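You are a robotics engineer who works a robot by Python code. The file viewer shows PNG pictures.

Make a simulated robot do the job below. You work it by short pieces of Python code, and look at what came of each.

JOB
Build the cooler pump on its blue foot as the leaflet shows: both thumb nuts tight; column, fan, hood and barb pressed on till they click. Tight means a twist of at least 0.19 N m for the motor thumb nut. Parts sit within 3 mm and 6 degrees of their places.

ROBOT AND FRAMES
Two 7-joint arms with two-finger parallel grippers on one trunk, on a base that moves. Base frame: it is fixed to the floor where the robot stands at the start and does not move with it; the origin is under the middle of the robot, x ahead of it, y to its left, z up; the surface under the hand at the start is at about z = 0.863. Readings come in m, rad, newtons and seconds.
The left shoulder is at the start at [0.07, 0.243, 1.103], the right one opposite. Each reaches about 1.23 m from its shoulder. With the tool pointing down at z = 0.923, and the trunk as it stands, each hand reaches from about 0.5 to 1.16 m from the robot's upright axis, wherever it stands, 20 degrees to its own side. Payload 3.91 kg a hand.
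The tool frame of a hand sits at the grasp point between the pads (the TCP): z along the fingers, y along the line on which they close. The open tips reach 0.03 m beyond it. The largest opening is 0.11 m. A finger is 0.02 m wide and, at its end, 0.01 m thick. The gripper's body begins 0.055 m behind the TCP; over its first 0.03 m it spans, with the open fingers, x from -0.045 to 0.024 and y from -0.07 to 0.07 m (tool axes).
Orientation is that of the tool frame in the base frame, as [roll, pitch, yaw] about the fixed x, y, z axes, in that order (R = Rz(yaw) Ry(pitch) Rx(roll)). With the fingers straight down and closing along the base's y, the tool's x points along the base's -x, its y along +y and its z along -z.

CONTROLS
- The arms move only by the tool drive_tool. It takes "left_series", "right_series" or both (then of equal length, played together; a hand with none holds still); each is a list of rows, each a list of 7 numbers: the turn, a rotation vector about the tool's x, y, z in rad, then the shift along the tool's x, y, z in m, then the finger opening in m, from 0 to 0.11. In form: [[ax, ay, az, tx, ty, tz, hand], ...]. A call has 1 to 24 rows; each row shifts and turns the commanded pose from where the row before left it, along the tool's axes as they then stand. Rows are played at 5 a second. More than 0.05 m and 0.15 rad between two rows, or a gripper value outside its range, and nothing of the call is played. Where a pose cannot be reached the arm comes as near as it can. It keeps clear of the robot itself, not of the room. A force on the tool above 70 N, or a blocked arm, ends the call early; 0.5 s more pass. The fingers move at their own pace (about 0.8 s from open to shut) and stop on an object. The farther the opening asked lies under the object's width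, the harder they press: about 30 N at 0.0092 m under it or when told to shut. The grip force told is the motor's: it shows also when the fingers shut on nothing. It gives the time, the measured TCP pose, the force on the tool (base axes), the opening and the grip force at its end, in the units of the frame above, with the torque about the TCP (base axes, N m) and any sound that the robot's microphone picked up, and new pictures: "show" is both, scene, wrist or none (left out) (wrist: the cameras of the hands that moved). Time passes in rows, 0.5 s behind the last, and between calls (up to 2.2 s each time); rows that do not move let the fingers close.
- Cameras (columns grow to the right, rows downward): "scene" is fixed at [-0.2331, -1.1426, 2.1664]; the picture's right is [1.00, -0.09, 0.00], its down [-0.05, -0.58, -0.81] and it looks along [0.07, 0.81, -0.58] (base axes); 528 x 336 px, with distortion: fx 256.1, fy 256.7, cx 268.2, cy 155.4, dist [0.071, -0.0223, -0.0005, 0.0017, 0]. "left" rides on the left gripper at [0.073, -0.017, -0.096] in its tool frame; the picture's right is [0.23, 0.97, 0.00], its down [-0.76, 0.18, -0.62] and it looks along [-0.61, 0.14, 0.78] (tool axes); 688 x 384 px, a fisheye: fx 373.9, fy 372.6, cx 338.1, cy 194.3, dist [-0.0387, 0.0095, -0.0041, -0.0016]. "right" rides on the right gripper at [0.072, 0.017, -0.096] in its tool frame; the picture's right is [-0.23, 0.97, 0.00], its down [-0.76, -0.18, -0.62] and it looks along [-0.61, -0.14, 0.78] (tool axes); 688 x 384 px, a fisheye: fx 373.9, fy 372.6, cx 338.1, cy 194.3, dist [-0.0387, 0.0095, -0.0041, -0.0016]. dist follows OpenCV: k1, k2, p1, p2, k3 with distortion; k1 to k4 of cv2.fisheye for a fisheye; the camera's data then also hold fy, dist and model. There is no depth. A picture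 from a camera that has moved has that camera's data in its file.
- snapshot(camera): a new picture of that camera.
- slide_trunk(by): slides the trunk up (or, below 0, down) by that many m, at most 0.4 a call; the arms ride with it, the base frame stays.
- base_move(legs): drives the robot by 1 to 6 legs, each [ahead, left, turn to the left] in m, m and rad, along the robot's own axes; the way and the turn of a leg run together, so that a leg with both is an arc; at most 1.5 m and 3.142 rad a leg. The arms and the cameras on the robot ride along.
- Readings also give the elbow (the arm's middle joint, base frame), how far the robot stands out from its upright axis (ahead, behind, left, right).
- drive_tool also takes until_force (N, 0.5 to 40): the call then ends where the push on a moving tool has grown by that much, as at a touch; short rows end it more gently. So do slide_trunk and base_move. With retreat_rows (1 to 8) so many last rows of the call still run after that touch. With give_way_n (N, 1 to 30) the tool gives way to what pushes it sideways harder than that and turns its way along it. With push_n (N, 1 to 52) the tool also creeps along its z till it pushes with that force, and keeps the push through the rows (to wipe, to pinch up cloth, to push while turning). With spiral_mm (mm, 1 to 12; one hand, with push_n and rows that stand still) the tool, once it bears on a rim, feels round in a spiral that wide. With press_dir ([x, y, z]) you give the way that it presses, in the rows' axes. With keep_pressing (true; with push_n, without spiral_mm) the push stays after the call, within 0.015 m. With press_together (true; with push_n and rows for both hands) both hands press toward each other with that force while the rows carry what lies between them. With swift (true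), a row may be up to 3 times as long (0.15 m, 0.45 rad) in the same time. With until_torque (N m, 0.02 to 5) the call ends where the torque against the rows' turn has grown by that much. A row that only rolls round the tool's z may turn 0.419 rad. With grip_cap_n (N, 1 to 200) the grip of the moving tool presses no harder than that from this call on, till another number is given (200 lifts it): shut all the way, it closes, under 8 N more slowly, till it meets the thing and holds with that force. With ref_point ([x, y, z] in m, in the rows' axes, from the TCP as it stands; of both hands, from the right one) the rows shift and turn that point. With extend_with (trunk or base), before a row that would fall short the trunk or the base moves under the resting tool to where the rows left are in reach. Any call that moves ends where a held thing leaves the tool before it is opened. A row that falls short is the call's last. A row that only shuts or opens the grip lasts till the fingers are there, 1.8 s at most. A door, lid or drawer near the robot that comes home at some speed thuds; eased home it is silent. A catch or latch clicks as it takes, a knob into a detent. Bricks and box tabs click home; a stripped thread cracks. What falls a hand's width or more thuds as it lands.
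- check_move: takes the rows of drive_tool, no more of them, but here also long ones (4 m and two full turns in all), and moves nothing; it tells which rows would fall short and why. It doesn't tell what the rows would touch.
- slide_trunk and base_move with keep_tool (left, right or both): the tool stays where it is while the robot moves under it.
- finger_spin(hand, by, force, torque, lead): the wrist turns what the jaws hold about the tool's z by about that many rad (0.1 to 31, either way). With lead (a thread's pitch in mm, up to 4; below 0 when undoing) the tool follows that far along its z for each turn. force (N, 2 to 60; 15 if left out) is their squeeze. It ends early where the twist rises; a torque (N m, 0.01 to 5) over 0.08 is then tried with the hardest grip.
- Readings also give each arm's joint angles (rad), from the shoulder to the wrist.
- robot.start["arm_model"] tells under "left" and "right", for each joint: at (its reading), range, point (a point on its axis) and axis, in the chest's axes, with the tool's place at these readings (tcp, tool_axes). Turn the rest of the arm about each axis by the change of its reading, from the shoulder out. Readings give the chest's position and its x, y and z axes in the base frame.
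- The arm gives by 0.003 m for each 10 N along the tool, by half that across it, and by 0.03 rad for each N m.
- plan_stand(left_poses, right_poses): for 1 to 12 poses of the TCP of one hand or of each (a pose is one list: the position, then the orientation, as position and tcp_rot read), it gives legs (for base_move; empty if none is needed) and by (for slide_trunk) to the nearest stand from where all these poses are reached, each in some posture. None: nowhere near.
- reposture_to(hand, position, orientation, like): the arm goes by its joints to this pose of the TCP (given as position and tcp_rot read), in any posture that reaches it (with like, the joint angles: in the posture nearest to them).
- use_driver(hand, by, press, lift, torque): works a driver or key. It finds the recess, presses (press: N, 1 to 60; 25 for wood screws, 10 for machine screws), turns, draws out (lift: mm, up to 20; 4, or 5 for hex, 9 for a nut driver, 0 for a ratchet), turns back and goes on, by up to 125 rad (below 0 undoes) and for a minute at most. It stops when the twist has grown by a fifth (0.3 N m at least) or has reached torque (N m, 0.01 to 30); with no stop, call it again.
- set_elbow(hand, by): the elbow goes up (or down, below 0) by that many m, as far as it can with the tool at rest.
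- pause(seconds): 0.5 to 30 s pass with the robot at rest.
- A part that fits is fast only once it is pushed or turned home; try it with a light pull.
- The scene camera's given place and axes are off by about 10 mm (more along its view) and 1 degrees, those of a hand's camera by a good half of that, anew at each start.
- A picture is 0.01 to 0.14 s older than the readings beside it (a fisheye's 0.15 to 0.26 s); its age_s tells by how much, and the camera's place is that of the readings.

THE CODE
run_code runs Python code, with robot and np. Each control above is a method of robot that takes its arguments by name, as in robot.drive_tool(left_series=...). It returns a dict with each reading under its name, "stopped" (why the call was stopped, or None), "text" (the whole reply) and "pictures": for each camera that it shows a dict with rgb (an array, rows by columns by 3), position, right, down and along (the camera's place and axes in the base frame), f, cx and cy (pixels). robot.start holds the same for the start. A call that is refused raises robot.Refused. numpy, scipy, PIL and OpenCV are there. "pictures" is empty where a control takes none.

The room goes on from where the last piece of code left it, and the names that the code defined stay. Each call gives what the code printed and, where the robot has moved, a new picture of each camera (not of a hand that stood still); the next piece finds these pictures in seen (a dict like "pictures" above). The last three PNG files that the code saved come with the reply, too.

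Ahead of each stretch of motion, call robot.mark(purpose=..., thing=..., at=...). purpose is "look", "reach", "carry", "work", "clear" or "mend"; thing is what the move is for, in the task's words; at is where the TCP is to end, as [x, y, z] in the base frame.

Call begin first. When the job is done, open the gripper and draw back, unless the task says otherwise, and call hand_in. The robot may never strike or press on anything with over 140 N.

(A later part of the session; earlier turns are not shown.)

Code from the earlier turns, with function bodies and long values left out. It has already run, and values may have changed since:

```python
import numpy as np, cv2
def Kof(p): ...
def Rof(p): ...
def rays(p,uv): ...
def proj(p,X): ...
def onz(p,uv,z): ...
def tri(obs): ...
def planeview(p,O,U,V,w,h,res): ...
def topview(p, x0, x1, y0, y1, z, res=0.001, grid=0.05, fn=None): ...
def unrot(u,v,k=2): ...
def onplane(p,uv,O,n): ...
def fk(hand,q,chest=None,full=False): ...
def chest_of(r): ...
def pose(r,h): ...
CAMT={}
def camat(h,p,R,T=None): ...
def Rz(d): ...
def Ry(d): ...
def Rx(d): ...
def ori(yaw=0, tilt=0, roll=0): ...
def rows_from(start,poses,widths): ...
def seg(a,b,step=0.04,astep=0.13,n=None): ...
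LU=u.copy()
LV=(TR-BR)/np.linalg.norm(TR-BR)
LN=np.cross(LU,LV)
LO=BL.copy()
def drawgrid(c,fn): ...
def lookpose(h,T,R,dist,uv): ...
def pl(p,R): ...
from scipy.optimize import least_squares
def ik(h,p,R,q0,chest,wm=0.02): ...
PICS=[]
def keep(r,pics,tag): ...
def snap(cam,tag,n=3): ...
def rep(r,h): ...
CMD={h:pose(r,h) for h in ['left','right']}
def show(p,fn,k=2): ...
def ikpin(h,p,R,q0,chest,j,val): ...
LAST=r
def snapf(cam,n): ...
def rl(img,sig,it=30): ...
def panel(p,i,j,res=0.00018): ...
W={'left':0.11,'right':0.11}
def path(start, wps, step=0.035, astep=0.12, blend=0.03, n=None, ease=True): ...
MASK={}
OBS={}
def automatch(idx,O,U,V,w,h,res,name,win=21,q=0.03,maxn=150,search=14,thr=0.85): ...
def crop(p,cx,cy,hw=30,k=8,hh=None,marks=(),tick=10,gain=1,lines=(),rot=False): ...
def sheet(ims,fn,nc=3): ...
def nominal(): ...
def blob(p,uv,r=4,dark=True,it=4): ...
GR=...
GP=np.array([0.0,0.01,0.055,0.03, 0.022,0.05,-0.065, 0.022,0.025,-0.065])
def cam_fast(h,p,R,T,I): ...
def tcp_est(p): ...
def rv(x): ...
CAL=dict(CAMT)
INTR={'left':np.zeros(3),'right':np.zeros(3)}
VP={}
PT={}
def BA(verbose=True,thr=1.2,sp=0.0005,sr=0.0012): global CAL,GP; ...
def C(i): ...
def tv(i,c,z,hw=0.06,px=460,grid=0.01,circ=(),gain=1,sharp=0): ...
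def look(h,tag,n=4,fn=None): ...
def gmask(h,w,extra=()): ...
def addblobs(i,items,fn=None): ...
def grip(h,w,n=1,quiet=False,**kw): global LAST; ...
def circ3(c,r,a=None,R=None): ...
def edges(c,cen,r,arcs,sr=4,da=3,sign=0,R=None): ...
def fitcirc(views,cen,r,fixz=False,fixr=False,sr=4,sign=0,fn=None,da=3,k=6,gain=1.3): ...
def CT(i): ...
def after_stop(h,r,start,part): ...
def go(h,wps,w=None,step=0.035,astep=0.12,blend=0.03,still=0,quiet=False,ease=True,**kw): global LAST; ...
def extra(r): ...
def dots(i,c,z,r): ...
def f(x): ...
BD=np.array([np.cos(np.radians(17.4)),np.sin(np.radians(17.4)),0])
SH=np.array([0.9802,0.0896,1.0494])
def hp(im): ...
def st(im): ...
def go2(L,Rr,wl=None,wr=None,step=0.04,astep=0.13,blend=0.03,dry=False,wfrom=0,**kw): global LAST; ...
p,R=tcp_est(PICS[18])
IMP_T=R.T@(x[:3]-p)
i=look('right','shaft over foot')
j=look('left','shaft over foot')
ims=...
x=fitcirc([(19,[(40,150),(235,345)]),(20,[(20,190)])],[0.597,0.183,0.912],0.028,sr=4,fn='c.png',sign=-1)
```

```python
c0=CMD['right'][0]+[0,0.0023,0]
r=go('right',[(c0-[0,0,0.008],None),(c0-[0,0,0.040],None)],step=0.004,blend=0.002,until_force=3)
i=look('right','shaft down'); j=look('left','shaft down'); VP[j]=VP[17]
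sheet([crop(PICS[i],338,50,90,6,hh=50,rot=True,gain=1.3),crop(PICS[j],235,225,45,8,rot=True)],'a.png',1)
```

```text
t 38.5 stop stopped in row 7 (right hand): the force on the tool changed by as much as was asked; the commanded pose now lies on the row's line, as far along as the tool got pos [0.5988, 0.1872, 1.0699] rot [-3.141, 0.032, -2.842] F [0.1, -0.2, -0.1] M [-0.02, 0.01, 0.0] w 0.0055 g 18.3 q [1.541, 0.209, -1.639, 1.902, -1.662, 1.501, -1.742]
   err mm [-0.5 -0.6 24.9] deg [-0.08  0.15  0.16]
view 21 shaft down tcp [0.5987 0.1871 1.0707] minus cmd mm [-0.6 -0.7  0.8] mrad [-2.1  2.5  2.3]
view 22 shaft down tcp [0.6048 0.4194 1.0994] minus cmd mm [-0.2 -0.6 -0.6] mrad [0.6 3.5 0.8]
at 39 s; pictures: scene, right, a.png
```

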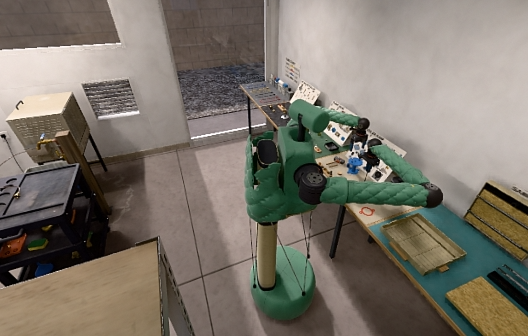

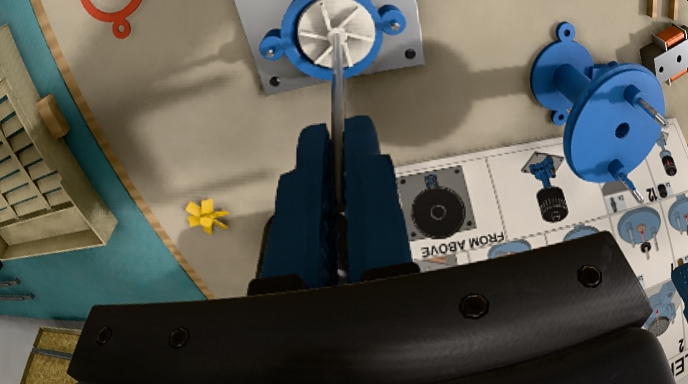

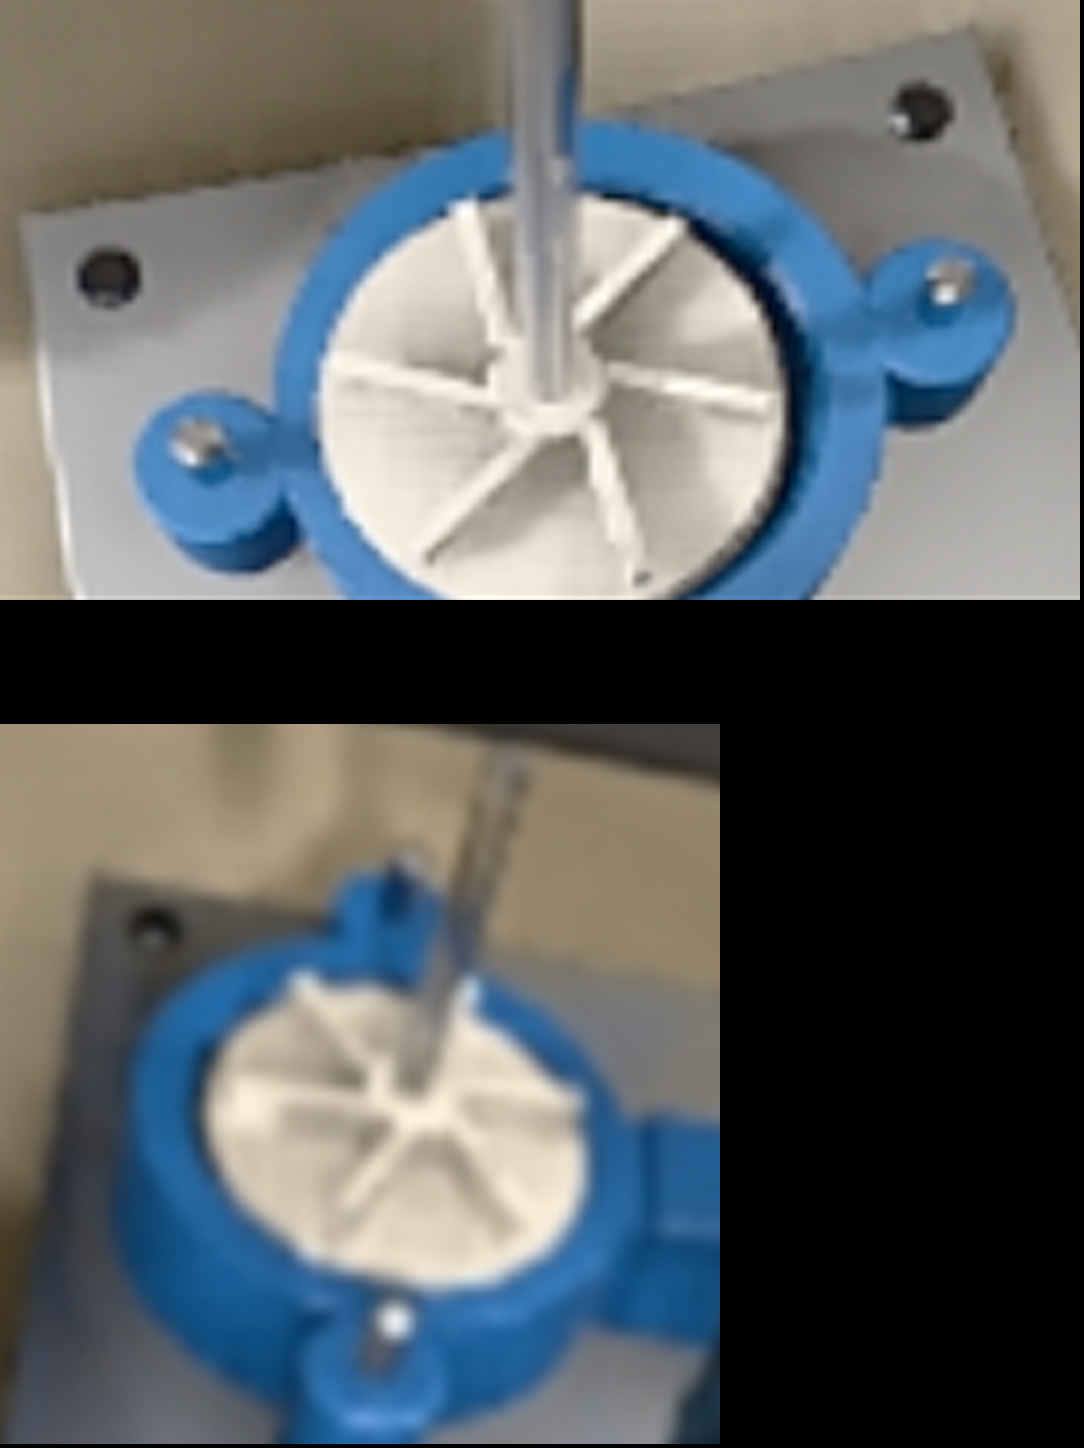

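```python
PICS[21]['mask']=PICS[19]['mask']
def track(i,j,names=None,win=15,search=8,normal=None,thr=0.8):
    # find known points of view j in view i by warped patches
    ci,cj=C(i),C(j); cnt=0; mi=cv2.erode(PICS[i].get('mask',MASK[ci['cam']]),np.ones((15,15)))
    gi=dict(ci); gi['rgb']=cv2.cvtColor(ci['rgb'],cv2.COLOR_RGB2GRAY).astype(np.float32); gj=dict(cj); gj['rgb']=cv2.cvtColor(cj['rgb'],cv2.COLOR_RGB2GRAY).astype(np.float32)
    for n in (names or [n for n in OBS if n.startswith('lf')]):
        if j not in OBS[n] or i in OBS[n] or n not in PT or PT[n][1]>1: continue
        X=onplane(cj,OBS[n][j],PT[n][0],LN); uv=proj(ci,X)[0]
        if not(14<uv[0]<674 and 14<uv[1]<370) or not mi[int(uv[1]),int(uv[0])]: continue
        res=0.0008; a=win//2+3; b_=a+search
        t=planeview(gj,X-a*res*LU+a*res*LV,LU,-LV,(2*a+1.5)*res,(2*a+1.5)*res,res); S=planeview(gi,X-b_*res*LU+b_*res*LV,LU,-LV,(2*b_+1.5)*res,(2*b_+1.5)*res,res)
        c=cv2.matchTemplate(S,t,cv2.TM_CCOEFF_NORMED); yy,xx=np.unravel_index(c.argmax(),c.shape)
        if c.max()<0.88 or min(xx,yy)<1 or max(xx,yy)>2*search-1: continue
        g=np.array([c[yy,xx+1]-c[yy,xx-1],c[yy+1,xx]-c[yy-1,xx]])/2; hxy=(c[yy+1,xx+1]-c[yy+1,xx-1]-c[yy-1,xx+1]+c[yy-1,xx-1])/4
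        H=np.array([[c[yy,xx+1]+c[yy,xx-1]-2*c[yy,xx],hxy],[hxy,c[yy+1,xx]+c[yy-1,xx]-2*c[yy,xx]]])
        if np.linalg.eigvalsh(-H)[0]<0.01: continue
        d=-np.linalg.solve(H,g); OBS[n][i]=proj(ci,X+(xx-search+d[0])*res*LU-(yy-search+d[1])*res*LV)[0]; cnt+=1
    return cnt
print(track(21,19))
def ring(i,n,r,sr=2.5,sign=1,arcs=[(0,350)]):
    x=fitcirc([(i,arcs)],onz(C(i),OBS[n][i],PT[n][0][2]) if i in OBS[n] else PT[n][0],r,fixz=True,sr=sr,sign=sign,da=10); OBS[n][i]=proj(C(i),x[:3])[0]
ims=addblobs(21,[('col_c',None,10),('pl_bl',None,8),('pl_br',None,7),('ear_n',None,4),('ear_f',None,4),('gk_far',None,4,False)])
OBS['pl_br'][21]=np.array([428-921/6-.1,100-112/6-.1])
BA(sp=0.0012,sr=0.003); VP[20]=VP[22]=VP[17]
FO=fitcirc([(13,[(-50,50),(130,185),(215,260)]),(17,[(-55,15),(220,270)]),(21,[(30,90),(125,150),(240,270),(305,365)])],[0.5992,0.1835,0.892],0.0378,sr=3,fn='b.png')
x=fitcirc([(21,[(40,150),(235,345)]),(22,[(20,190)])],[0.599,0.185,0.894],0.028,sr=4,fn='c.png',sign=-1)
print(VP[21][0],VP[21][0]+VP[21][1]@IMP_T)
```

```text
80
n 638 rms 0.19079185108172855
left t [ 0.0806 -0.0153 -0.1   ] d [ 0.0089  0.0014 -0.0037 -0.0005 -0.0054  0.0038  0.0005  0.2957  0.5575] 
   sd [0.0006 0.0002 0.0015 0.0015 0.0021 0.0016 0.0008 0.5915 0.5032] 
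   grip [ 0.5  0.3  0.4 -0.5  0.3 -0.4 -0.8  0.5 -0.2  0.1 -0.   0.3 -0.2 -0.3  0.1 -0. ]
right t [ 0.0716  0.0152 -0.0934] d [-0.0011 -0.0008  0.0024 -0.0019 -0.0104 -0.0032 -0.0009  0.5052  0.5192] 
   sd [0.0006 0.0002 0.0015 0.0018 0.0026 0.0017 0.0014 0.7663 0.6584] 
   grip [-0.3 -0.1  0.1  0.3  0.6  0.3  0.1 -0.4  0.1 -0.  -0.1  0.2 -0.  -0.2 -0.2 -0. ]
g [-0.      0.0095  0.0552  0.0288  0.0233  0.0452 -0.0643  0.0233  0.0248 -0.0643] [0.0005 0.0001 0.0003 0.0015]
1 start 171 [ 0.6 -0.  -0.8 -0.2  2.4 -0.2]
2 start 222 [-0.4  0.3  0.1 -0.4  0.4  0.2]
3 up 179 [ 0.   0.7  0.1 -1.5  0.7  0.4]
4 up 321 [-1.3 -0.5  1.4  0.6  0.1 -1.6]
5 leaflet 352 [-0.1 -0.1 -0.6 -0.1 -0.8 -0.5]
7 tray 97 [ 1.7  1.3  0.4 -1.  -5.3  0.8]
8 over strainer 6 [ 0.2 -0.3  1.1 -0.8  0.6 -0.1]
9 strainer gripped 6 [-0.2  0.  -0.1 -1.6 -1.3 -1.5]
10 strainer over foot 83 [-0.3 -0.8 -0.2  2.1  2.  -0. ]
11 strainer near foot 4 [-0.4 -0.7  0.7 -0.1  0.4 -0.1]
13 strainer in 6 [ 0.6  0.5 -0.9 -1.2 -0.6 -0.1]
16 near shaft 2 [-1.1  0.9 -1.6 -0.2 -0.8  0.2]
17 over column 118 [-0.9  0.3 -1.3  0.3 -1.6  0.6]
19 shaft over foot 113 [ 2.6 -1.9  3.4 -0.3 -2.1 -2.1]
21 shaft down 85 [-0.1  0.3 -0.5  2.4  1.  -1.3]
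circle [0.5994 0.1835 0.8914 0.038 ] n [67, 41, 57] rms px 0.4
circle [0.5977 0.1871 0.893  0.0284] n [73, 57] rms px 0.35
[0.5986 0.1874 1.0701] [0.5977 0.187  0.8941]
at 39 s; pictures: b.png, c.png
```

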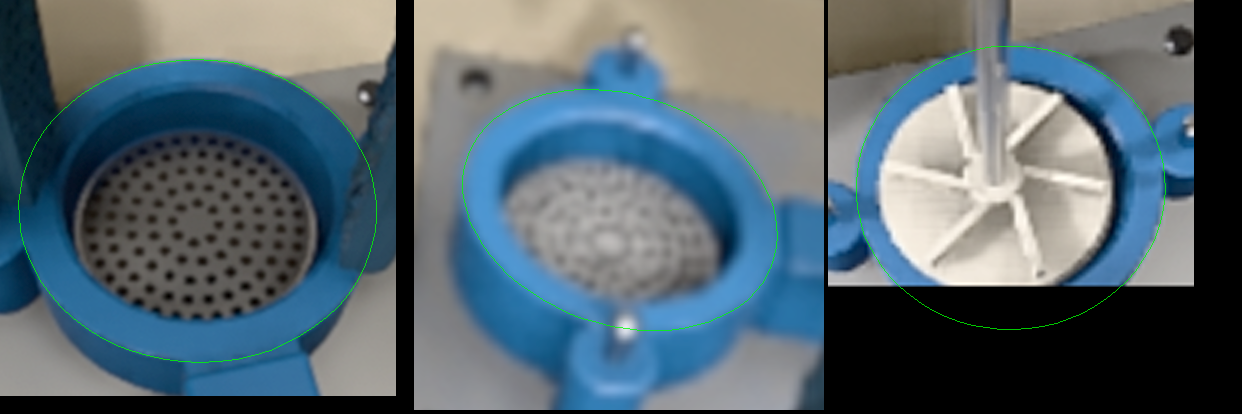

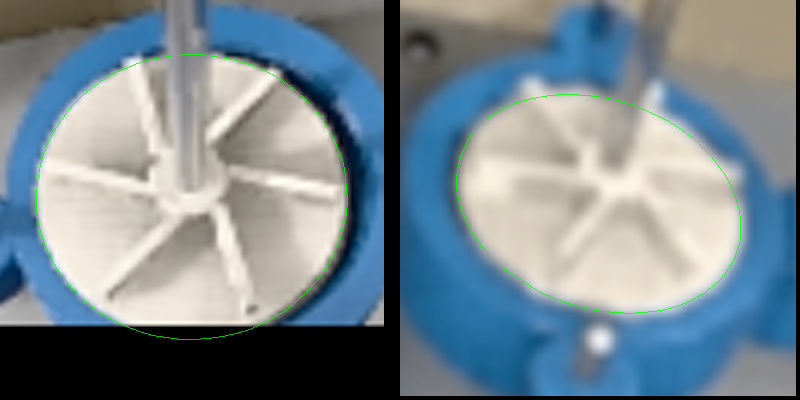

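```python
c0=CMD['right'][0]+[0.0016,-0.0035,0]
r=go('right',[(c0+[0,0,0.001],None),(c0-[0,0,0.018],None)],step=0.002,blend=0.0,until_force=3)
i=look('right','shaft down'); j=look('left','shaft down'); VP[j]=VP[17]
sheet([crop(PICS[i],338,50,90,6,hh=50,rot=True,gain=1.3),crop(PICS[j],235,225,45,8,rot=True)],'a.png',1)
```

```text
t 41.6 stop stopped in row 13 (right hand): the force on the tool changed by as much as was asked; the commanded pose now lies on the row's line, as far along as the tool got pos [0.6003, 0.1845, 1.0568] rot [-3.141, 0.032, -2.842] F [-0.4, -0.5, -1.0] M [-0.02, -0.04, -0.02] w 0.0055 g 18.1 q [1.527, 0.216, -1.653, 1.902, -1.681, 1.491, -1.745]
   err mm [-0.6  0.2  4.9] deg [-0.08  0.15  0.16]
view 23 shaft down tcp [0.6    0.1843 1.0565] minus cmd mm [-0.9  0.  -0.3] mrad [-0.6  3.5  1.7]
view 24 shaft down tcp [0.6048 0.4192 1.0996] minus cmd mm [-0.2 -0.8 -0.4] mrad [0.7 3.4 0.9]
at 42 s; pictures: scene, right, a.png
```

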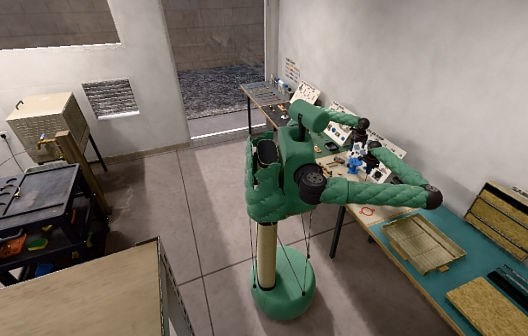

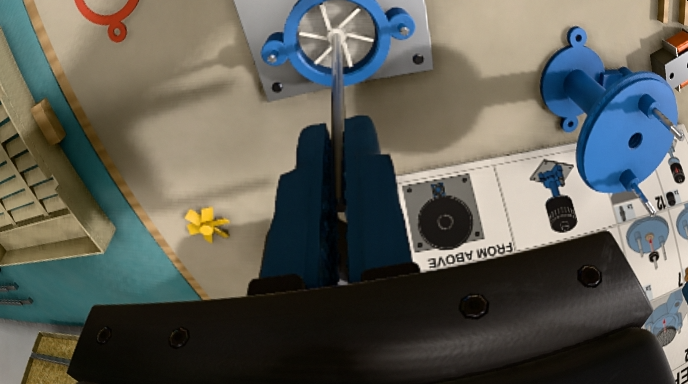

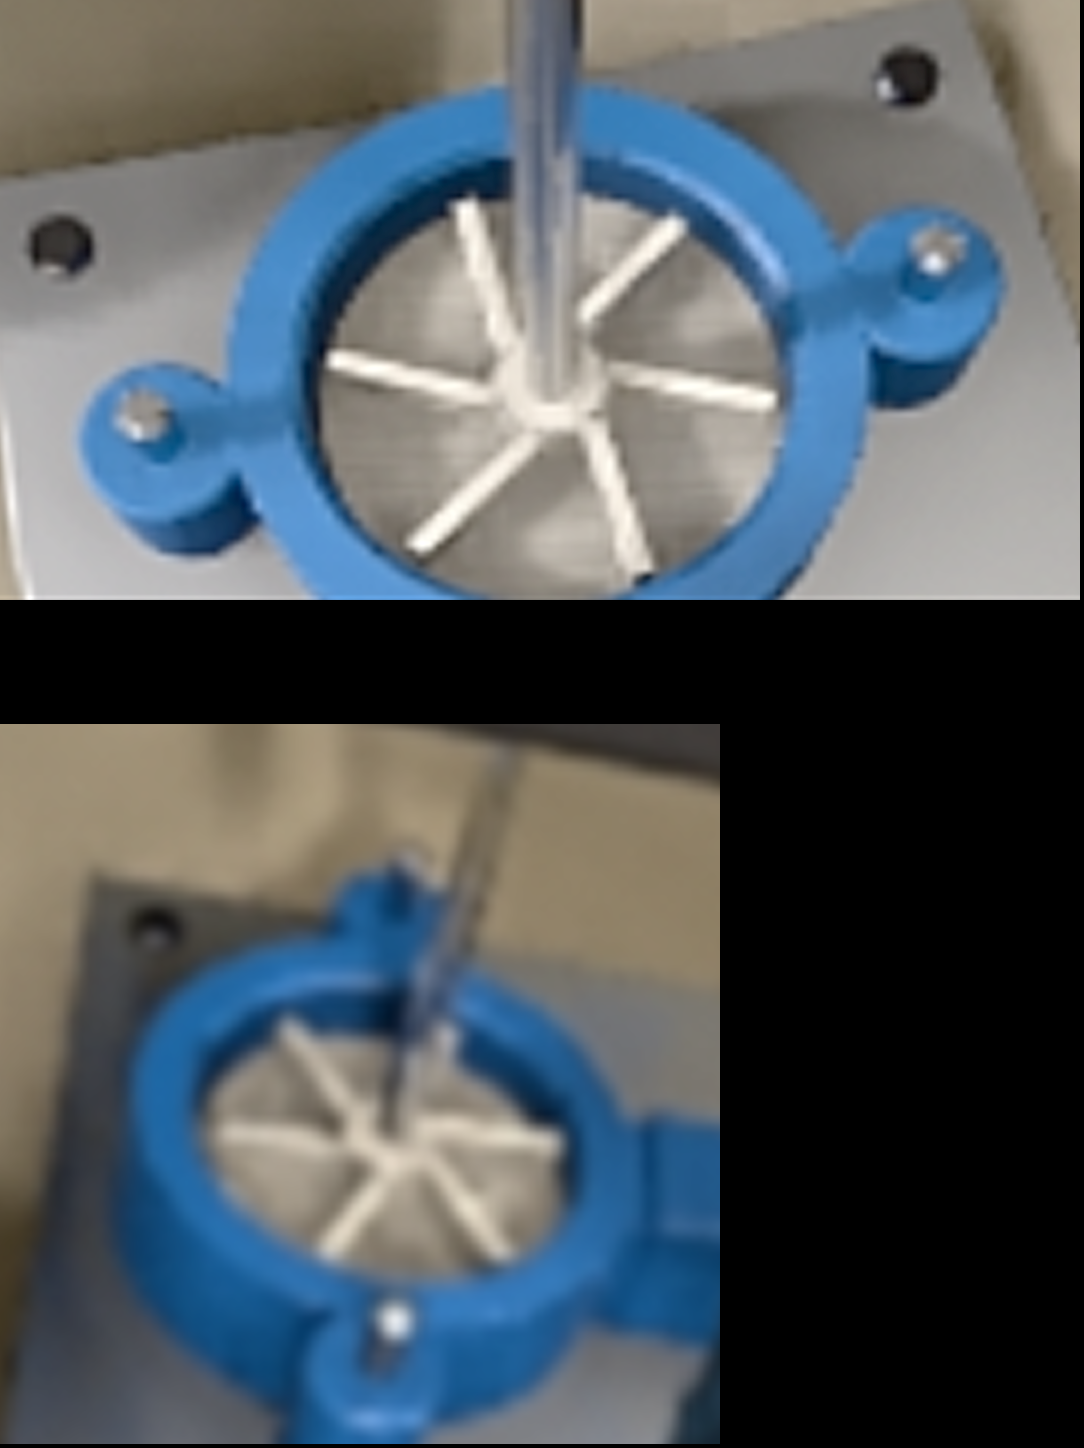

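```python
import inspect
PICS[23]['mask']=PICS[19]['mask']; PICS[24]['mask']=PICS[17]['mask']
print(track(23,19),track(24,17))
addblobs(23,[('col_c',None,10),('pl_bl',None,8),('ear_n',None,4),('ear_f',None,4),('gk_far',None,4,False)]); OBS['pl_br'][23]=np.array([428-908/6-.1,100-78/6-.1])
addblobs(24,[('pl_bl',None,6)])
UNSET={3:0.0015,4:0.0015,7:0.004,8:0.0015,10:0.002,11:0.001,16:0.004,17:0.004,19:0.005}
def BA(verbose=True,thr=1.2,sp=0.0005,sr=0.0012):
    global CAL,GP
    nominal()
    names=[n for n in OBS if len(OBS[n])>1]; views=sorted({i for n in names for i in OBS[n]})
    base={i:tcp_est(PICS[i]) for i in views}; H=['left','right']
    x=np.r_[np.zeros(18),GP,np.zeros(6*len(views))]
    pri=np.concatenate([[UNSET.get(i,sp)]*3+[UNSET.get(i,sp)*sr/sp]*3 for i in views])
    for rnd in range(3):
        vi={i:(np.array([k for k,n in enumerate(names) if i in OBS[n]],int),np.array([OBS[n][i] for n in names if i in OBS[n]]).reshape(-1,2)) for i in views}
        def unpack(x):
            T={h:(CAMT[h][0]+x[9*k:9*k+3],rv(x[9*k+3:9*k+6])@CAMT[h][1]) for k,h in enumerate(H)}; I={h:x[9*k+6:9*k+9] for k,h in enumerate(H)}
            V={i:(base[i][0]+x[28+6*k:31+6*k],rv(x[31+6*k:34+6*k])@base[i][1]) for k,i in enumerate(views)}
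            return T,I,x[18:28],V
        def f(x,out=False):
            T,I,g,V=unpack(x); C={i:cam_fast(PICS[i]['cam'],*V[i],T,I[PICS[i]['cam']]) for i in views}
            D={i:rays(C[i],vi[i][1]) for i in views}; X=None
            for _ in range(2):
                A=np.zeros((len(names),3,3)); B=np.zeros((len(names),3))
                for i in views:
                    d=D[i]; M=np.eye(3)-d[:,:,None]*d[:,None,:]
                    if X is not None: M=M/((X[vi[i][0]]-C[i]['position'])**2).sum(1)[:,None,None]
                    A[vi[i][0]]+=M; B[vi[i][0]]+=M@C[i]['position']
                X=np.linalg.solve(A,B[...,None])[...,0]
            E={i:proj(C[i],X[vi[i][0]])-vi[i][1] for i in views}; res=[E[i].ravel()/0.35 for i in views]; G={}
            for k,h in enumerate(H):
                c=cam_fast(h,np.zeros(3),np.eye(3),T,I[h])
                Xg=[[g[0]+g[1],-g[2],g[3]],[g[0]-g[1],-g[2],g[3]],[g[0]+g[1],g[2],g[3]],[g[0]-g[1],g[2],g[3]],[g[4],-g[5],g[6]],[g[7],-g[8],g[9]],[g[7],g[8],g[9]],[g[4],g[5],g[6]]]
                G[h]=proj(c,Xg)-np.array(GR[h]['tips']+GR[h]['scr']); res.append(G[h].ravel()/0.4)
                res.append(x[9*k:9*k+9]/np.array([.004]*3+[.01]*3+[0.003,1,1]))
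            res.append((g[:4]-[0,.01,.055,.03])/[0.0005,0.0005,0.0004,0.001]); res.append(x[28:]/pri)
            if out: return X,E,G
            return np.concatenate(res)
        sol=least_squares(f,x,loss='soft_l1',f_scale=2,x_scale='jac',max_nfev=20); x=sol.x
        X,E,G=f(x,True); err=np.zeros(len(names))
        for i in views: err[vi[i][0]]=np.maximum(err[vi[i][0]],np.linalg.norm(E[i],axis=1))
        PT.update({n:(X[k],err[k]) for k,n in enumerate(names)})
        if rnd<2: names=[n for k,n in enumerate(names) if err[k]<thr*(2 if rnd==0 else 1)]
    T,I,g,V=unpack(x); CAL=T; INTR.update(I); VP.clear(); VP.update(V); GP=g
    if verbose:
        print('n',len(names),'rms',np.sqrt((err**2).mean()))
        for k,h in enumerate(H): print(h,'t',T[h][0],'d',x[9*k:9*k+9])
        print('g',g)
        for k,i in enumerate(views): print(i,PICS[i]['tag'],len(vi[i][0]),(x[28+6*k:34+6*k]*1e3).round(1))
BA()
FO=fitcirc([(13,[(-50,50),(130,185),(215,260)]),(24,[(-55,15),(220,260)]),(23,[(30,90),(125,150),(240,270),(305,365)])],[0.5992,0.1835,0.892],0.0378,sr=3)
GK=fitcirc([(10,[(-120,100)]),(13,[(-30,170)]),(23,[(-90,70)]),(21,[(-80,60)])],[0.5485,-0.0105,0.865],0.029,sr=4,fn='a.png')
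for n in ['gk_far','col_c','ear_n','ear_f','sh_top']: print(n,PT[n])
sheet([crop(PICS[23],403,27,16,14),crop(PICS[23],273,54,16,14),crop(PICS[13],440,143,22,10),crop(PICS[24],231,190,16,14),crop(PICS[24],230,248,16,14),crop(PICS[8],47,177,16,14),crop(PICS[9],15,220,16,14),crop(PICS[10],405,87,16,14)],'b.png',4)
```

```text
63 111
n 636 rms 0.19742899747272538
left t [ 0.0806 -0.0153 -0.0993] d [ 0.0088  0.0013 -0.003  -0.0011 -0.005   0.0031  0.0005  0.6069  0.7796]
right t [ 0.0716  0.0153 -0.0927] d [-0.0012 -0.0007  0.003  -0.0021 -0.0083 -0.0031 -0.0006  0.5539  0.1469]
g [ 0.      0.0095  0.0553  0.0298  0.0233  0.0453 -0.0635  0.0233  0.0248 -0.0635]
1 start 170 [ 0.2  0.  -0.4 -0.4  0.4 -0.2]
2 start 222 [-0.1  0.2  0.3 -0.3  0.2  0.2]
3 up 179 [ 0.1  1.1  0.4 -2.1 -0.1  0.6]
4 up 321 [-0.8 -0.6  1.8  0.8  0.2 -1.7]
5 leaflet 352 [-0.  -0.2 -0.3 -0.  -0.3 -0.5]
7 tray 97 [ 2.1  1.3  0.7 -1.4 -6.1  0.3]
8 over strainer 6 [ 0.5 -0.4  1.4 -0.3  0.8 -0. ]
9 strainer gripped 6 [-0.  -0.1  0.3 -0.5 -0.4 -0.8]
10 strainer over foot 82 [-0.1 -0.9  0.3  2.1  3.  -0.2]
11 strainer near foot 4 [-0.3 -0.7  1.2  0.1  0.2 -0.4]
13 strainer in 6 [ 0.6  0.3 -0.3 -0.3 -0.2 -0.1]
16 near shaft 2 [-0.6  1.4 -2.7 -2.9 -4.5  0.3]
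17 over column 118 [-0.5  0.2 -0.9 -0.6 -0.4  0. ]
19 shaft over foot 111 [ 2.9 -1.8  4.2 -0.9 -1.4 -1.6]
21 shaft down 84 [ 0.   0.3  0.2  1.7  0.6 -0.9]
23 shaft down 67 [-0.2 -0.5 -0.  -0.3 -0.2  0. ]
24 shaft down 112 [-0.3  0.2 -0.5 -0.1 -0.8  1.4]
circle [0.5995 0.1834 0.891  0.038 ] n [67, 38, 58] rms px 0.42
circle [ 0.5499 -0.0112  0.8632  0.0283] n [74, 67, 35, 32] rms px 0.32
gk_far (array([ 0.5949, -0.0051,  0.8628]), np.float64(0.3040467695155514))
col_c (array([0.6124, 0.4081, 0.9646]), np.float64(0.6499083175581922))
ear_n (array([0.5685, 0.3946, 0.8669]), np.float64(0.3650742640934021))
ear_f (array([0.6562, 0.4203, 0.8674]), np.float64(0.13117381149174276))
sh_top (array([0.9818, 0.0891, 1.0476]), np.float64(0.44396353767754965))
at 42 s; pictures: a.png, b.png
```

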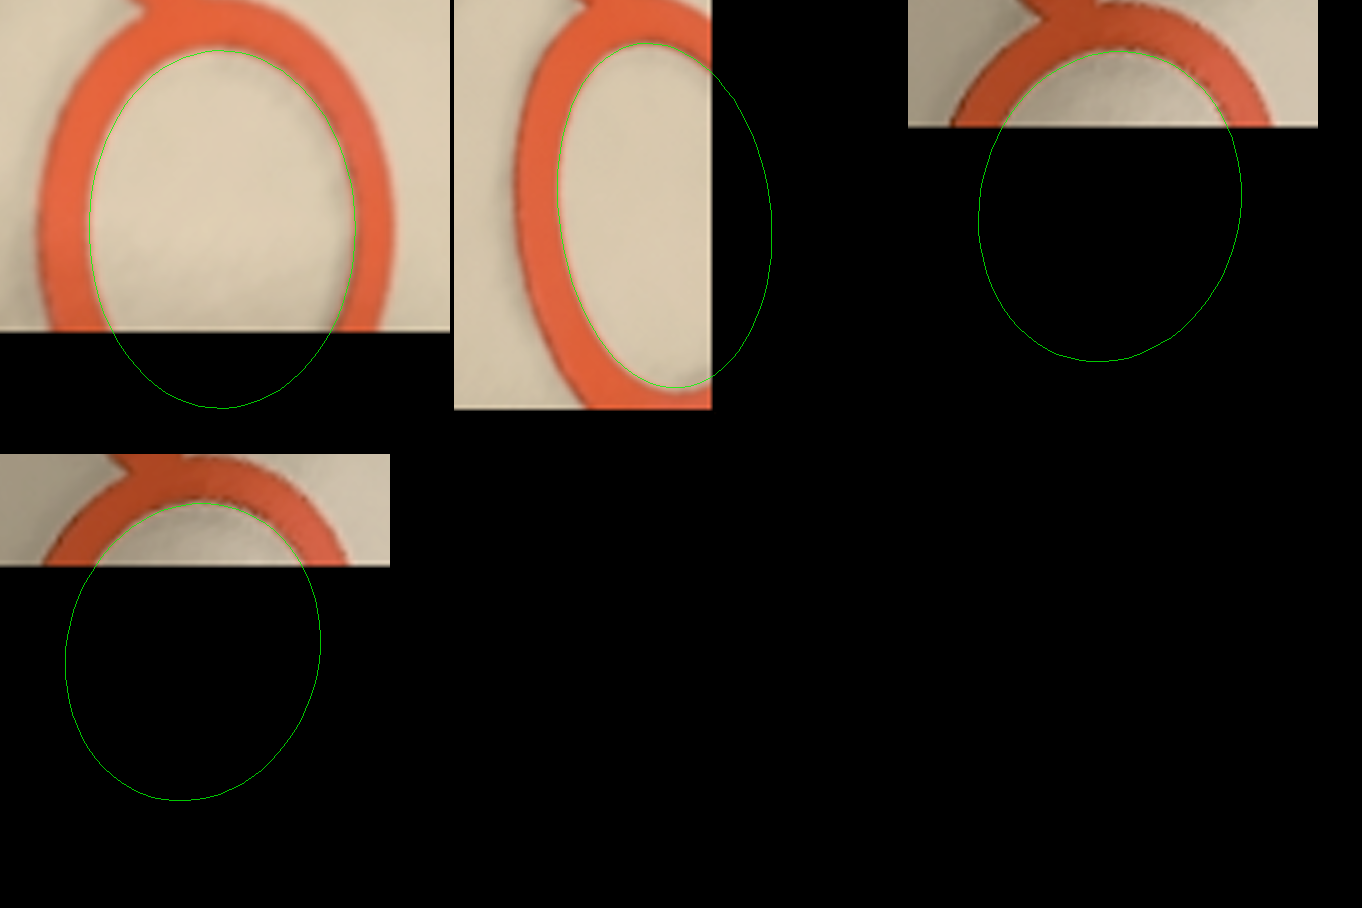

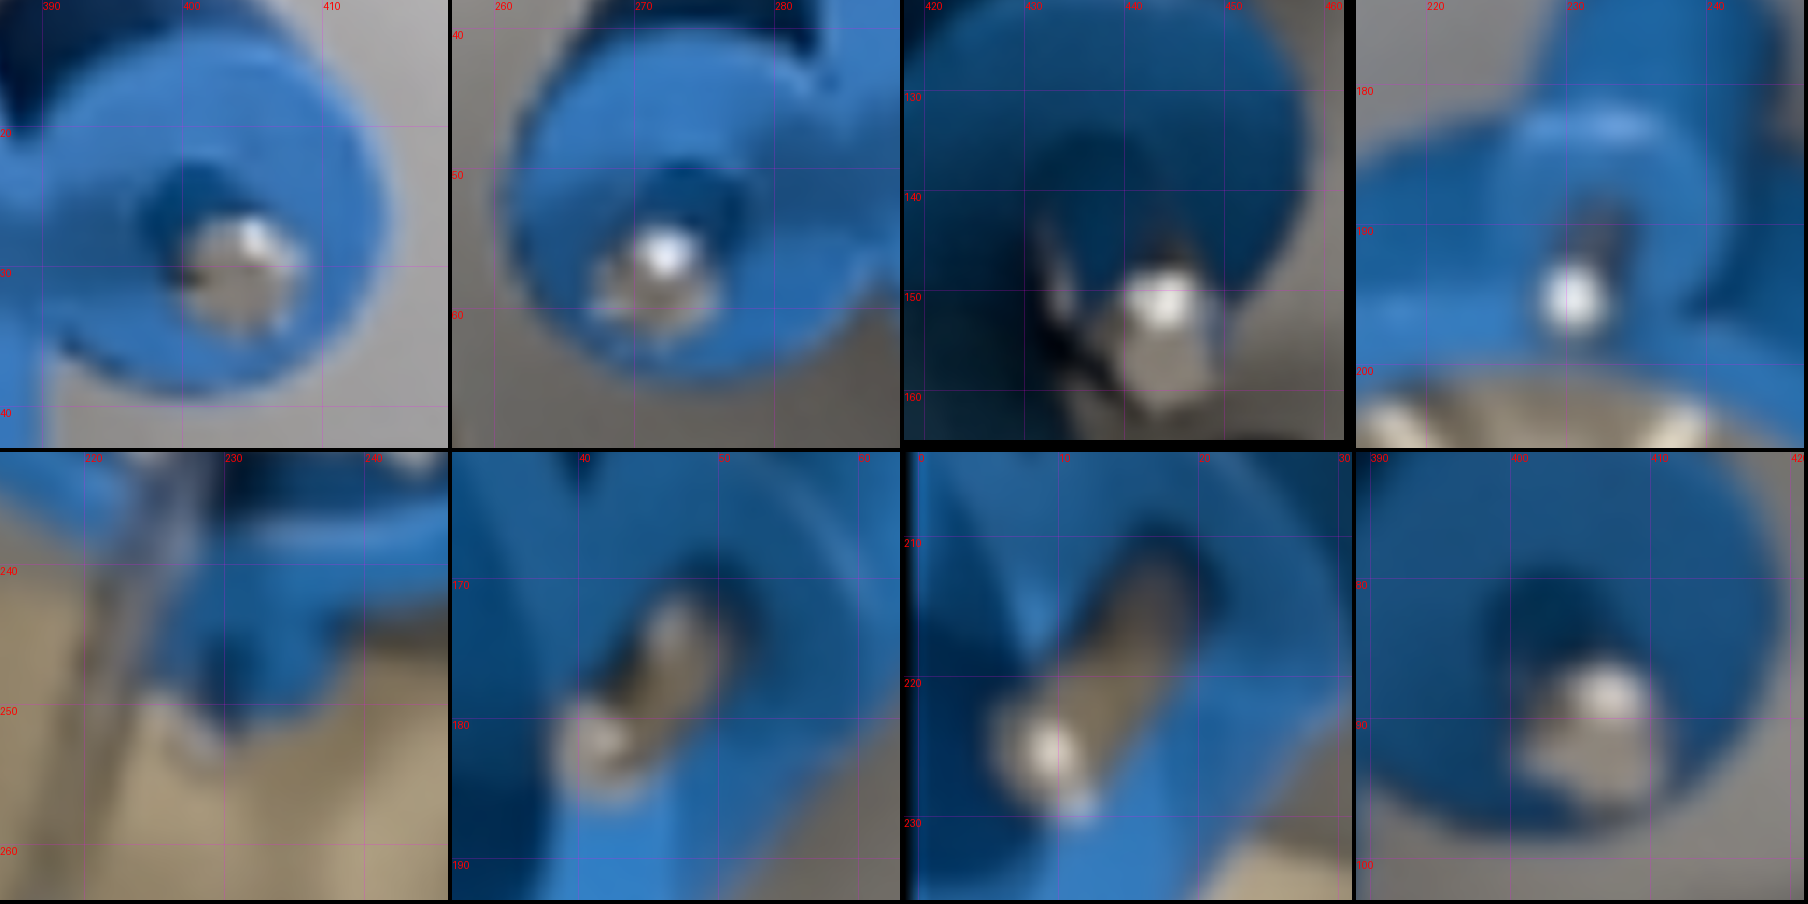

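```python
TIPZ=0.0283
import types
def setconst(fn,old,new):
    co=fn.__code__
    def rec(c): return c.replace(co_consts=tuple(rec(k) if isinstance(k,types.CodeType) else (new if k==old and type(k)==type(old) else k) for k in c.co_consts))
    fn.__code__=rec(co)
setconst(BA,(0,.01,.055,.03),(0,.01,.055,TIPZ))
OBS['pinL']={k:np.array(v) for k,v in {23:(404.3,31.2),13:(443.5,156),8:(41.5,182.3),9:(9,226.2),10:(406,92.5),24:(230.3,196)}.items()}
OBS['pinR']={23:np.array([271.5,59]),24:np.array([228.3,252.8])}
BA(False); print(GP,PT['pinL'],PT['pinR'],(PT['pinL'][0]+PT['pinR'][0])/2); d=PT['pinL'][0]-PT['pinR'][0]; print(np.linalg.norm(d),np.degrees(np.arctan2(d[1],d[0])))
GK=fitcirc([(10,[(-120,100)]),(13,[(-30,170)]),(23,[(-90,70)]),(21,[(-80,60)])],[0.5485,-0.0105,0.865],0.029,sr=4); d=PT['gk_far'][0]-GK[:3]; print(PT['gk_far'],np.linalg.norm(d),np.degrees(np.arctan2(d[1],d[0])))
FC=np.array([0.5994,0.1835])
def boxpts(x,y,z,st=0.008):
    g=[np.linspace(a,b,max(2,int(abs(b-a)/st)+1)) for a,b in (x,y,z)]; return np.stack(np.meshgrid(*g),-1).reshape(-1,3)
def gpts(h,w):
    P={'fingers':np.vstack([boxpts((-.01,.01),(sy*w/2,sy*(w/2+t)),z,0.005) for sy in(-1,1) for t,z in ((0.011,(0.01,0.031)),(0.02,(-0.055,0.01)))]),
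       'body':np.vstack([boxpts((-.045,.024),(-.07,.07),(-.085,-.055)),boxpts((-.048,.04),(-.045,.045),(-.15,-.085),0.012)]),
       'camera':CAL[h][0]+boxpts((-.016,.016),(-.016,.016),(-.028,0.004))@CAL[h][1].T}
    return P
def cyl(c,r,z0,z1):
    def f(X):
        a=np.linalg.norm(X[:,:2]-np.array(c),axis=1)-r; b_=np.maximum(z0-X[:,2],X[:,2]-z1)
        return np.where((a>0)&(b_>0),np.hypot(a,b_),np.maximum(a,b_))
    return f
def leaf(X):
    Y=X-(LO+[-0.004,0,0]); a=Y@LU; b_=Y@LV
    return np.sqrt(np.maximum(0,np.maximum(-0.62-a,a-0.42))**2+np.maximum(0,b_-0.3)**2+(Y@LN)**2)
OB={'table':lambda X:np.where((X@BD>0.39),X[:,2]-0.863,1),'leaflet':leaf,'shaft':cyl(FC,0.003,0.88,1.065),'foot':cyl(FC,0.038,0.86,0.893),'pinL':cyl(PT['pinL'][0][:2],0.003,0.86,0.906),'pinR':cyl(PT['pinR'][0][:2],0.003,0.86,0.906),
    'column':cyl((0.612,0.408),0.054,0.86,0.966),'hood':cyl((0.854,0.175),0.06,0.86,0.955),'wall':lambda X:(SH@BD+0.065)-X@BD,'motor':cyl((0.543,0.549),0.05,0.86,0.889)}
def clear(h,ps,w,skip=(),lim=0.06,arm=True):
    P=gpts(h,w); best={}; q=np.array(LAST[h+'_joint angles']); ch=chest_of(LAST); dense=[]; a=ps[0]
    for b_ in ps: dense+=seg(a,b_,0.01,0.05); a=b_
    for n,(p,R) in enumerate(dense):
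        S={k:(X@R.T+p,0) for k,X in P.items()}
        if arm and (n%3==0 or n==len(dense)-1):
            q,e,m=ik(h,p,R,q,ch); J=fk(h,q,ch,True)[2]; S['arm']=(np.vstack([np.linspace(J[3],J[5],15),np.linspace(J[1],J[3],15)]),0.052)
        for k,(X,r_) in S.items():
            for o,f in OB.items():
                if o in skip: continue
                d=f(X).min()-r_
                if d<best.get((k,o),(lim,0))[0]: best[k,o]=(round(d,4),round(n/len(dense),2))
    print(h,'clearances',{k:(float(v[0]),v[1]) for k,v in best.items()},'q end',q.round(2))
COR=np.array([-0.0098,0,0.031])
def at(pt,R,off): return np.array(pt)-R@np.array(off)
for yaw in (-23,-33):
    Rg=ori(yaw,-48); pg=at([*GK[:2],0.875],Rg,COR); print(pg)
    ps=go2(None,[([0.585,0.17,1.105],None),([0.565,0.06,1.06],ori(0,-18)),(pg+[0,0,0.05],ori(yaw,-45)),(pg,Rg)],wr=0.095,dry=True); clear('right',ps[1:],0.095)
    Rp=ori(yaw-80.3,-48); pp=at([*FC,1.085],Rp,COR)
    ps2=path((pg,Rg),[(pg+[0,0,0.04],Rg),(pp+[-0.01,-0.1,0.01],ori(yaw-70,-48)),(pp,Rp),(pp-[0,0,0.192],Rp)]); clear('right',ps2,0.076)
    print(robot.check_move(right_series=rows_from(CMD['right'],[(pg,Rg),(pp,Rp),(pp-[0,0,0.192],Rp)],[0.08]*3))['text'])
```

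```text
[ 0.0001  0.0095  0.0551  0.0286  0.0234  0.0451 -0.0645  0.0234  0.0248 -0.0645] (array([0.5867, 0.2276, 0.9037]), np.float64(0.6176413887069119)) (array([0.6131, 0.1396, 0.9034]), np.float64(0.5529815863460295)) [0.5999 0.1836 0.9035]
0.09194467590291187 106.69619431465644
circle [ 0.5499 -0.0112  0.864   0.0283] n [74, 67, 35, 32] rms px 0.3
(array([ 0.595 , -0.0051,  0.8636]), np.float64(0.3047526433117227)) 0.04545631389962005 7.6976178074308255
[ 0.5651 -0.0176  0.903 ]
every row is in reach
Traceback (most recent call last):
  File "code40", line 48, in <module>
    ps=go2(None,[([0.585,0.17,1.105],None),([0.565,0.06,1.06],ori(0,-18)),(pg+[0,0,0.05],ori(yaw,-45)),(pg,Rg)],wr=0.095,dry=True); clear('right',ps[1:],0.095)
                                                                                                                                                  ~~^^^^
KeyError: slice(1, None, None)
at 42 s; pictures: scene
```

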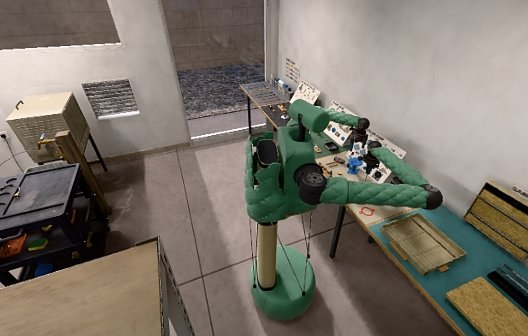

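```python
FC=np.array([0.5996,0.1835])
for yaw in (-20,-5):
    Rg=ori(yaw,-48); pg=at([*GK[:2],0.875],Rg,COR); print(pg)
    ps=go2(None,[([0.597,0.182,1.115],None),([0.565,0.06,1.07],ori(3,-18)),(pg+[0,0,0.05],ori(yaw,-45)),(pg,Rg)],wr=0.095,dry=True,blend=0.02)['right']; clear('right',ps[1:],0.06)
    Rp=ori(yaw-81,-48); pp=at([*FC,1.085],Rp,COR)
    ps2=path((pg,Rg),[(pg+[0,0,0.04],Rg),(pp+[-0.01,-0.1,0.01],ori(yaw-70,-48)),(pp,Rp),(pp-[0,0,0.192],Rp)]); clear('right',ps2,0.076)
    print(robot.check_move(right_series=rows_from(CMD['right'],[(pg,Rg),(pp,Rp),(pp-[0,0,0.192],Rp)],[0.08]*3))['text'])
```

```text
[ 0.5654 -0.0168  0.903 ]
every row is in reach
right clearances {('fingers', 'shaft'): (0.01, 0.09), ('fingers', 'table'): (0.0119, 0.97), ('body', 'table'): (0.0434, 0.97)} q end [ 1.24  0.59 -1.69  1.79 -1.06  1.39 -1.72]
right clearances {('fingers', 'table'): (0.0285, 0.0), ('body', 'table'): (0.06, 0.0), ('fingers', 'shaft'): (0.0347, 0.68), ('body', 'shaft'): (0.0384, 0.83), ('camera', 'shaft'): (0.0165, 0.99), ('fingers', 'foot'): (-0.0001, 0.99), ('fingers', 'pinL'): (0.0294, 0.99), ('fingers', 'pinR'): (0.0213, 0.99), ('body', 'pinR'): (0.045, 0.99), ('body', 'foot'): (0.0578, 0.99)} q end [ 0.87  0.48 -1.34  2.   -2.21  0.87  0.04]
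every row is in reach
[ 0.5664 -0.0126  0.903 ]
every row is in reach
right clearances {('fingers', 'shaft'): (0.0101, 0.06), ('fingers', 'table'): (0.0119, 0.97), ('body', 'table'): (0.0434, 0.97)} q end [ 1.33  0.51 -1.81  1.74 -1.03  1.49 -1.92]
right clearances {('fingers', 'table'): (0.0285, 0.0), ('body', 'table'): (0.06, 0.0), ('fingers', 'shaft'): (0.0348, 0.68), ('body', 'shaft'): (0.0385, 0.99), ('camera', 'shaft'): (0.0165, 0.94), ('fingers', 'foot'): (-0.0001, 0.99), ('fingers', 'pinR'): (0.0315, 0.99), ('fingers', 'pinL'): (0.0394, 0.99), ('body', 'pinR'): (0.0421, 0.99), ('body', 'foot'): (0.0579, 0.99)} q end [ 0.97  0.48 -1.41  1.92 -1.85  0.82 -0.35]
every row is in reach
at 42 s; pictures: scene
```

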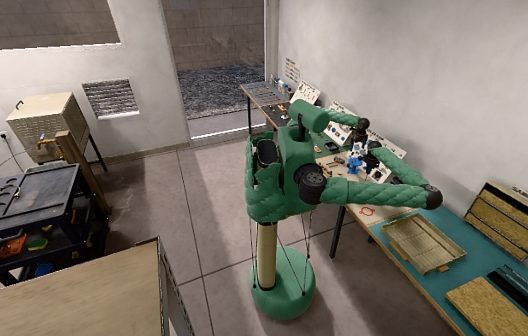

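```python
def go2(L,Rr,wl=None,wr=None,step=0.04,astep=0.13,blend=0.03,dry=False,wfrom=0,still=1,**kw):
    global LAST
    wp={h:[(np.array(p,float),CMD[h][1] if R is None else R) for p,R in x] for h,x in (('left',L),('right',Rr)) if x}
    n=max(len(path(CMD[h],wp[h],step,astep,blend)) for h in wp); assert n+still<=24,n
    ps={h:path(CMD[h],wp[h],step,astep,blend,n=n) for h in wp}
    for h in ps: ps[h]+=[ps[h][-1]]*still
    n+=still
    if len(wp)==2: print('rows',n,'min TCP gap',min(np.linalg.norm(a[0]-b[0]) for a,b in zip(ps['left'],ps['right'])))
    ww={'left':W['left'] if wl is None else wl,'right':W['right'] if wr is None else wr}
    rows={h+'_series':rows_from(CMD[h],ps[h],[W[h]]*wfrom+[ww[h]]*(n-wfrom)) for h in wp}
    if dry: print(robot.check_move(**rows)['text']); return ps
    W.update(ww); r=robot.drive_tool(**rows,**kw); LAST=r
    for h in wp:
        CMD[h]=ps[h][-1] if not r['stopped'] else pose(r,h); rep(r,h)
    extra(r); return r
def mark(purpose,thing,p): robot.mark(purpose=purpose,thing=thing,at=[round(float(x),4) for x in p])
mark('clear','impeller shaft',CMD['right'][0])
r=grip('right',0.03)
i=look('right','shaft free'); sheet([crop(PICS[i],338,110,110,4,rot=True,gain=1.3)],'a.png')
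Rg=ori(-22,-50); pg=at([*GK[:2],0.878],Rg,COR)
mark('reach','gasket',pg-[0,0,0.015])
r=go2(None,[([0.598,0.183,1.12],None),([0.565,0.06,1.07],ori(3,-18)),(pg+[0,0,0.05],ori(-22,-47)),(pg,Rg)],wr=0.092,blend=0.02,wfrom=1,still=2)
i=look('right','over gasket',fn='b.png')
```

```text
t 42.4 stop None pos [0.5968, 0.1844, 1.0568] rot [-3.141, 0.032, -2.842] F [-0.3, -0.7, -0.2] M [-0.04, 0.03, -0.01] w 0.0305 g 0.0 q [1.527, 0.215, -1.653, 1.904, -1.681, 1.491, -1.744]
    left_mean force : [0.11, -0.07, 0.25]
    right_mean force : [0.28, -0.14, -0.15]
view 25 shaft free tcp [0.5977 0.1839 1.0563] minus cmd mm [-3.2 -0.4 -0.5] mrad [-1.8  2.2  2.3]
t 45.9 stop None pos [0.5634, -0.0196, 0.9043] rot [-3.137, -0.871, 2.755] F [-1.4, -0.3, 0.2] M [0.0, 0.05, -0.02] w 0.092 g 0.0 q [1.159, 0.618, -1.595, 1.808, -1.091, 1.429, -1.676]
    left_mean force : [-0.14, 0.23, -0.55]
    right_mean force : [-0.12, 0.2, -0.07]
view 26 over gasket tcp [ 0.5639 -0.0195  0.9043] minus cmd mm [-2.2 -1.8 -1.2] mrad [-4.  -1.8  1.4]
at 46 s; pictures: scene, right, a.png, b.png
```

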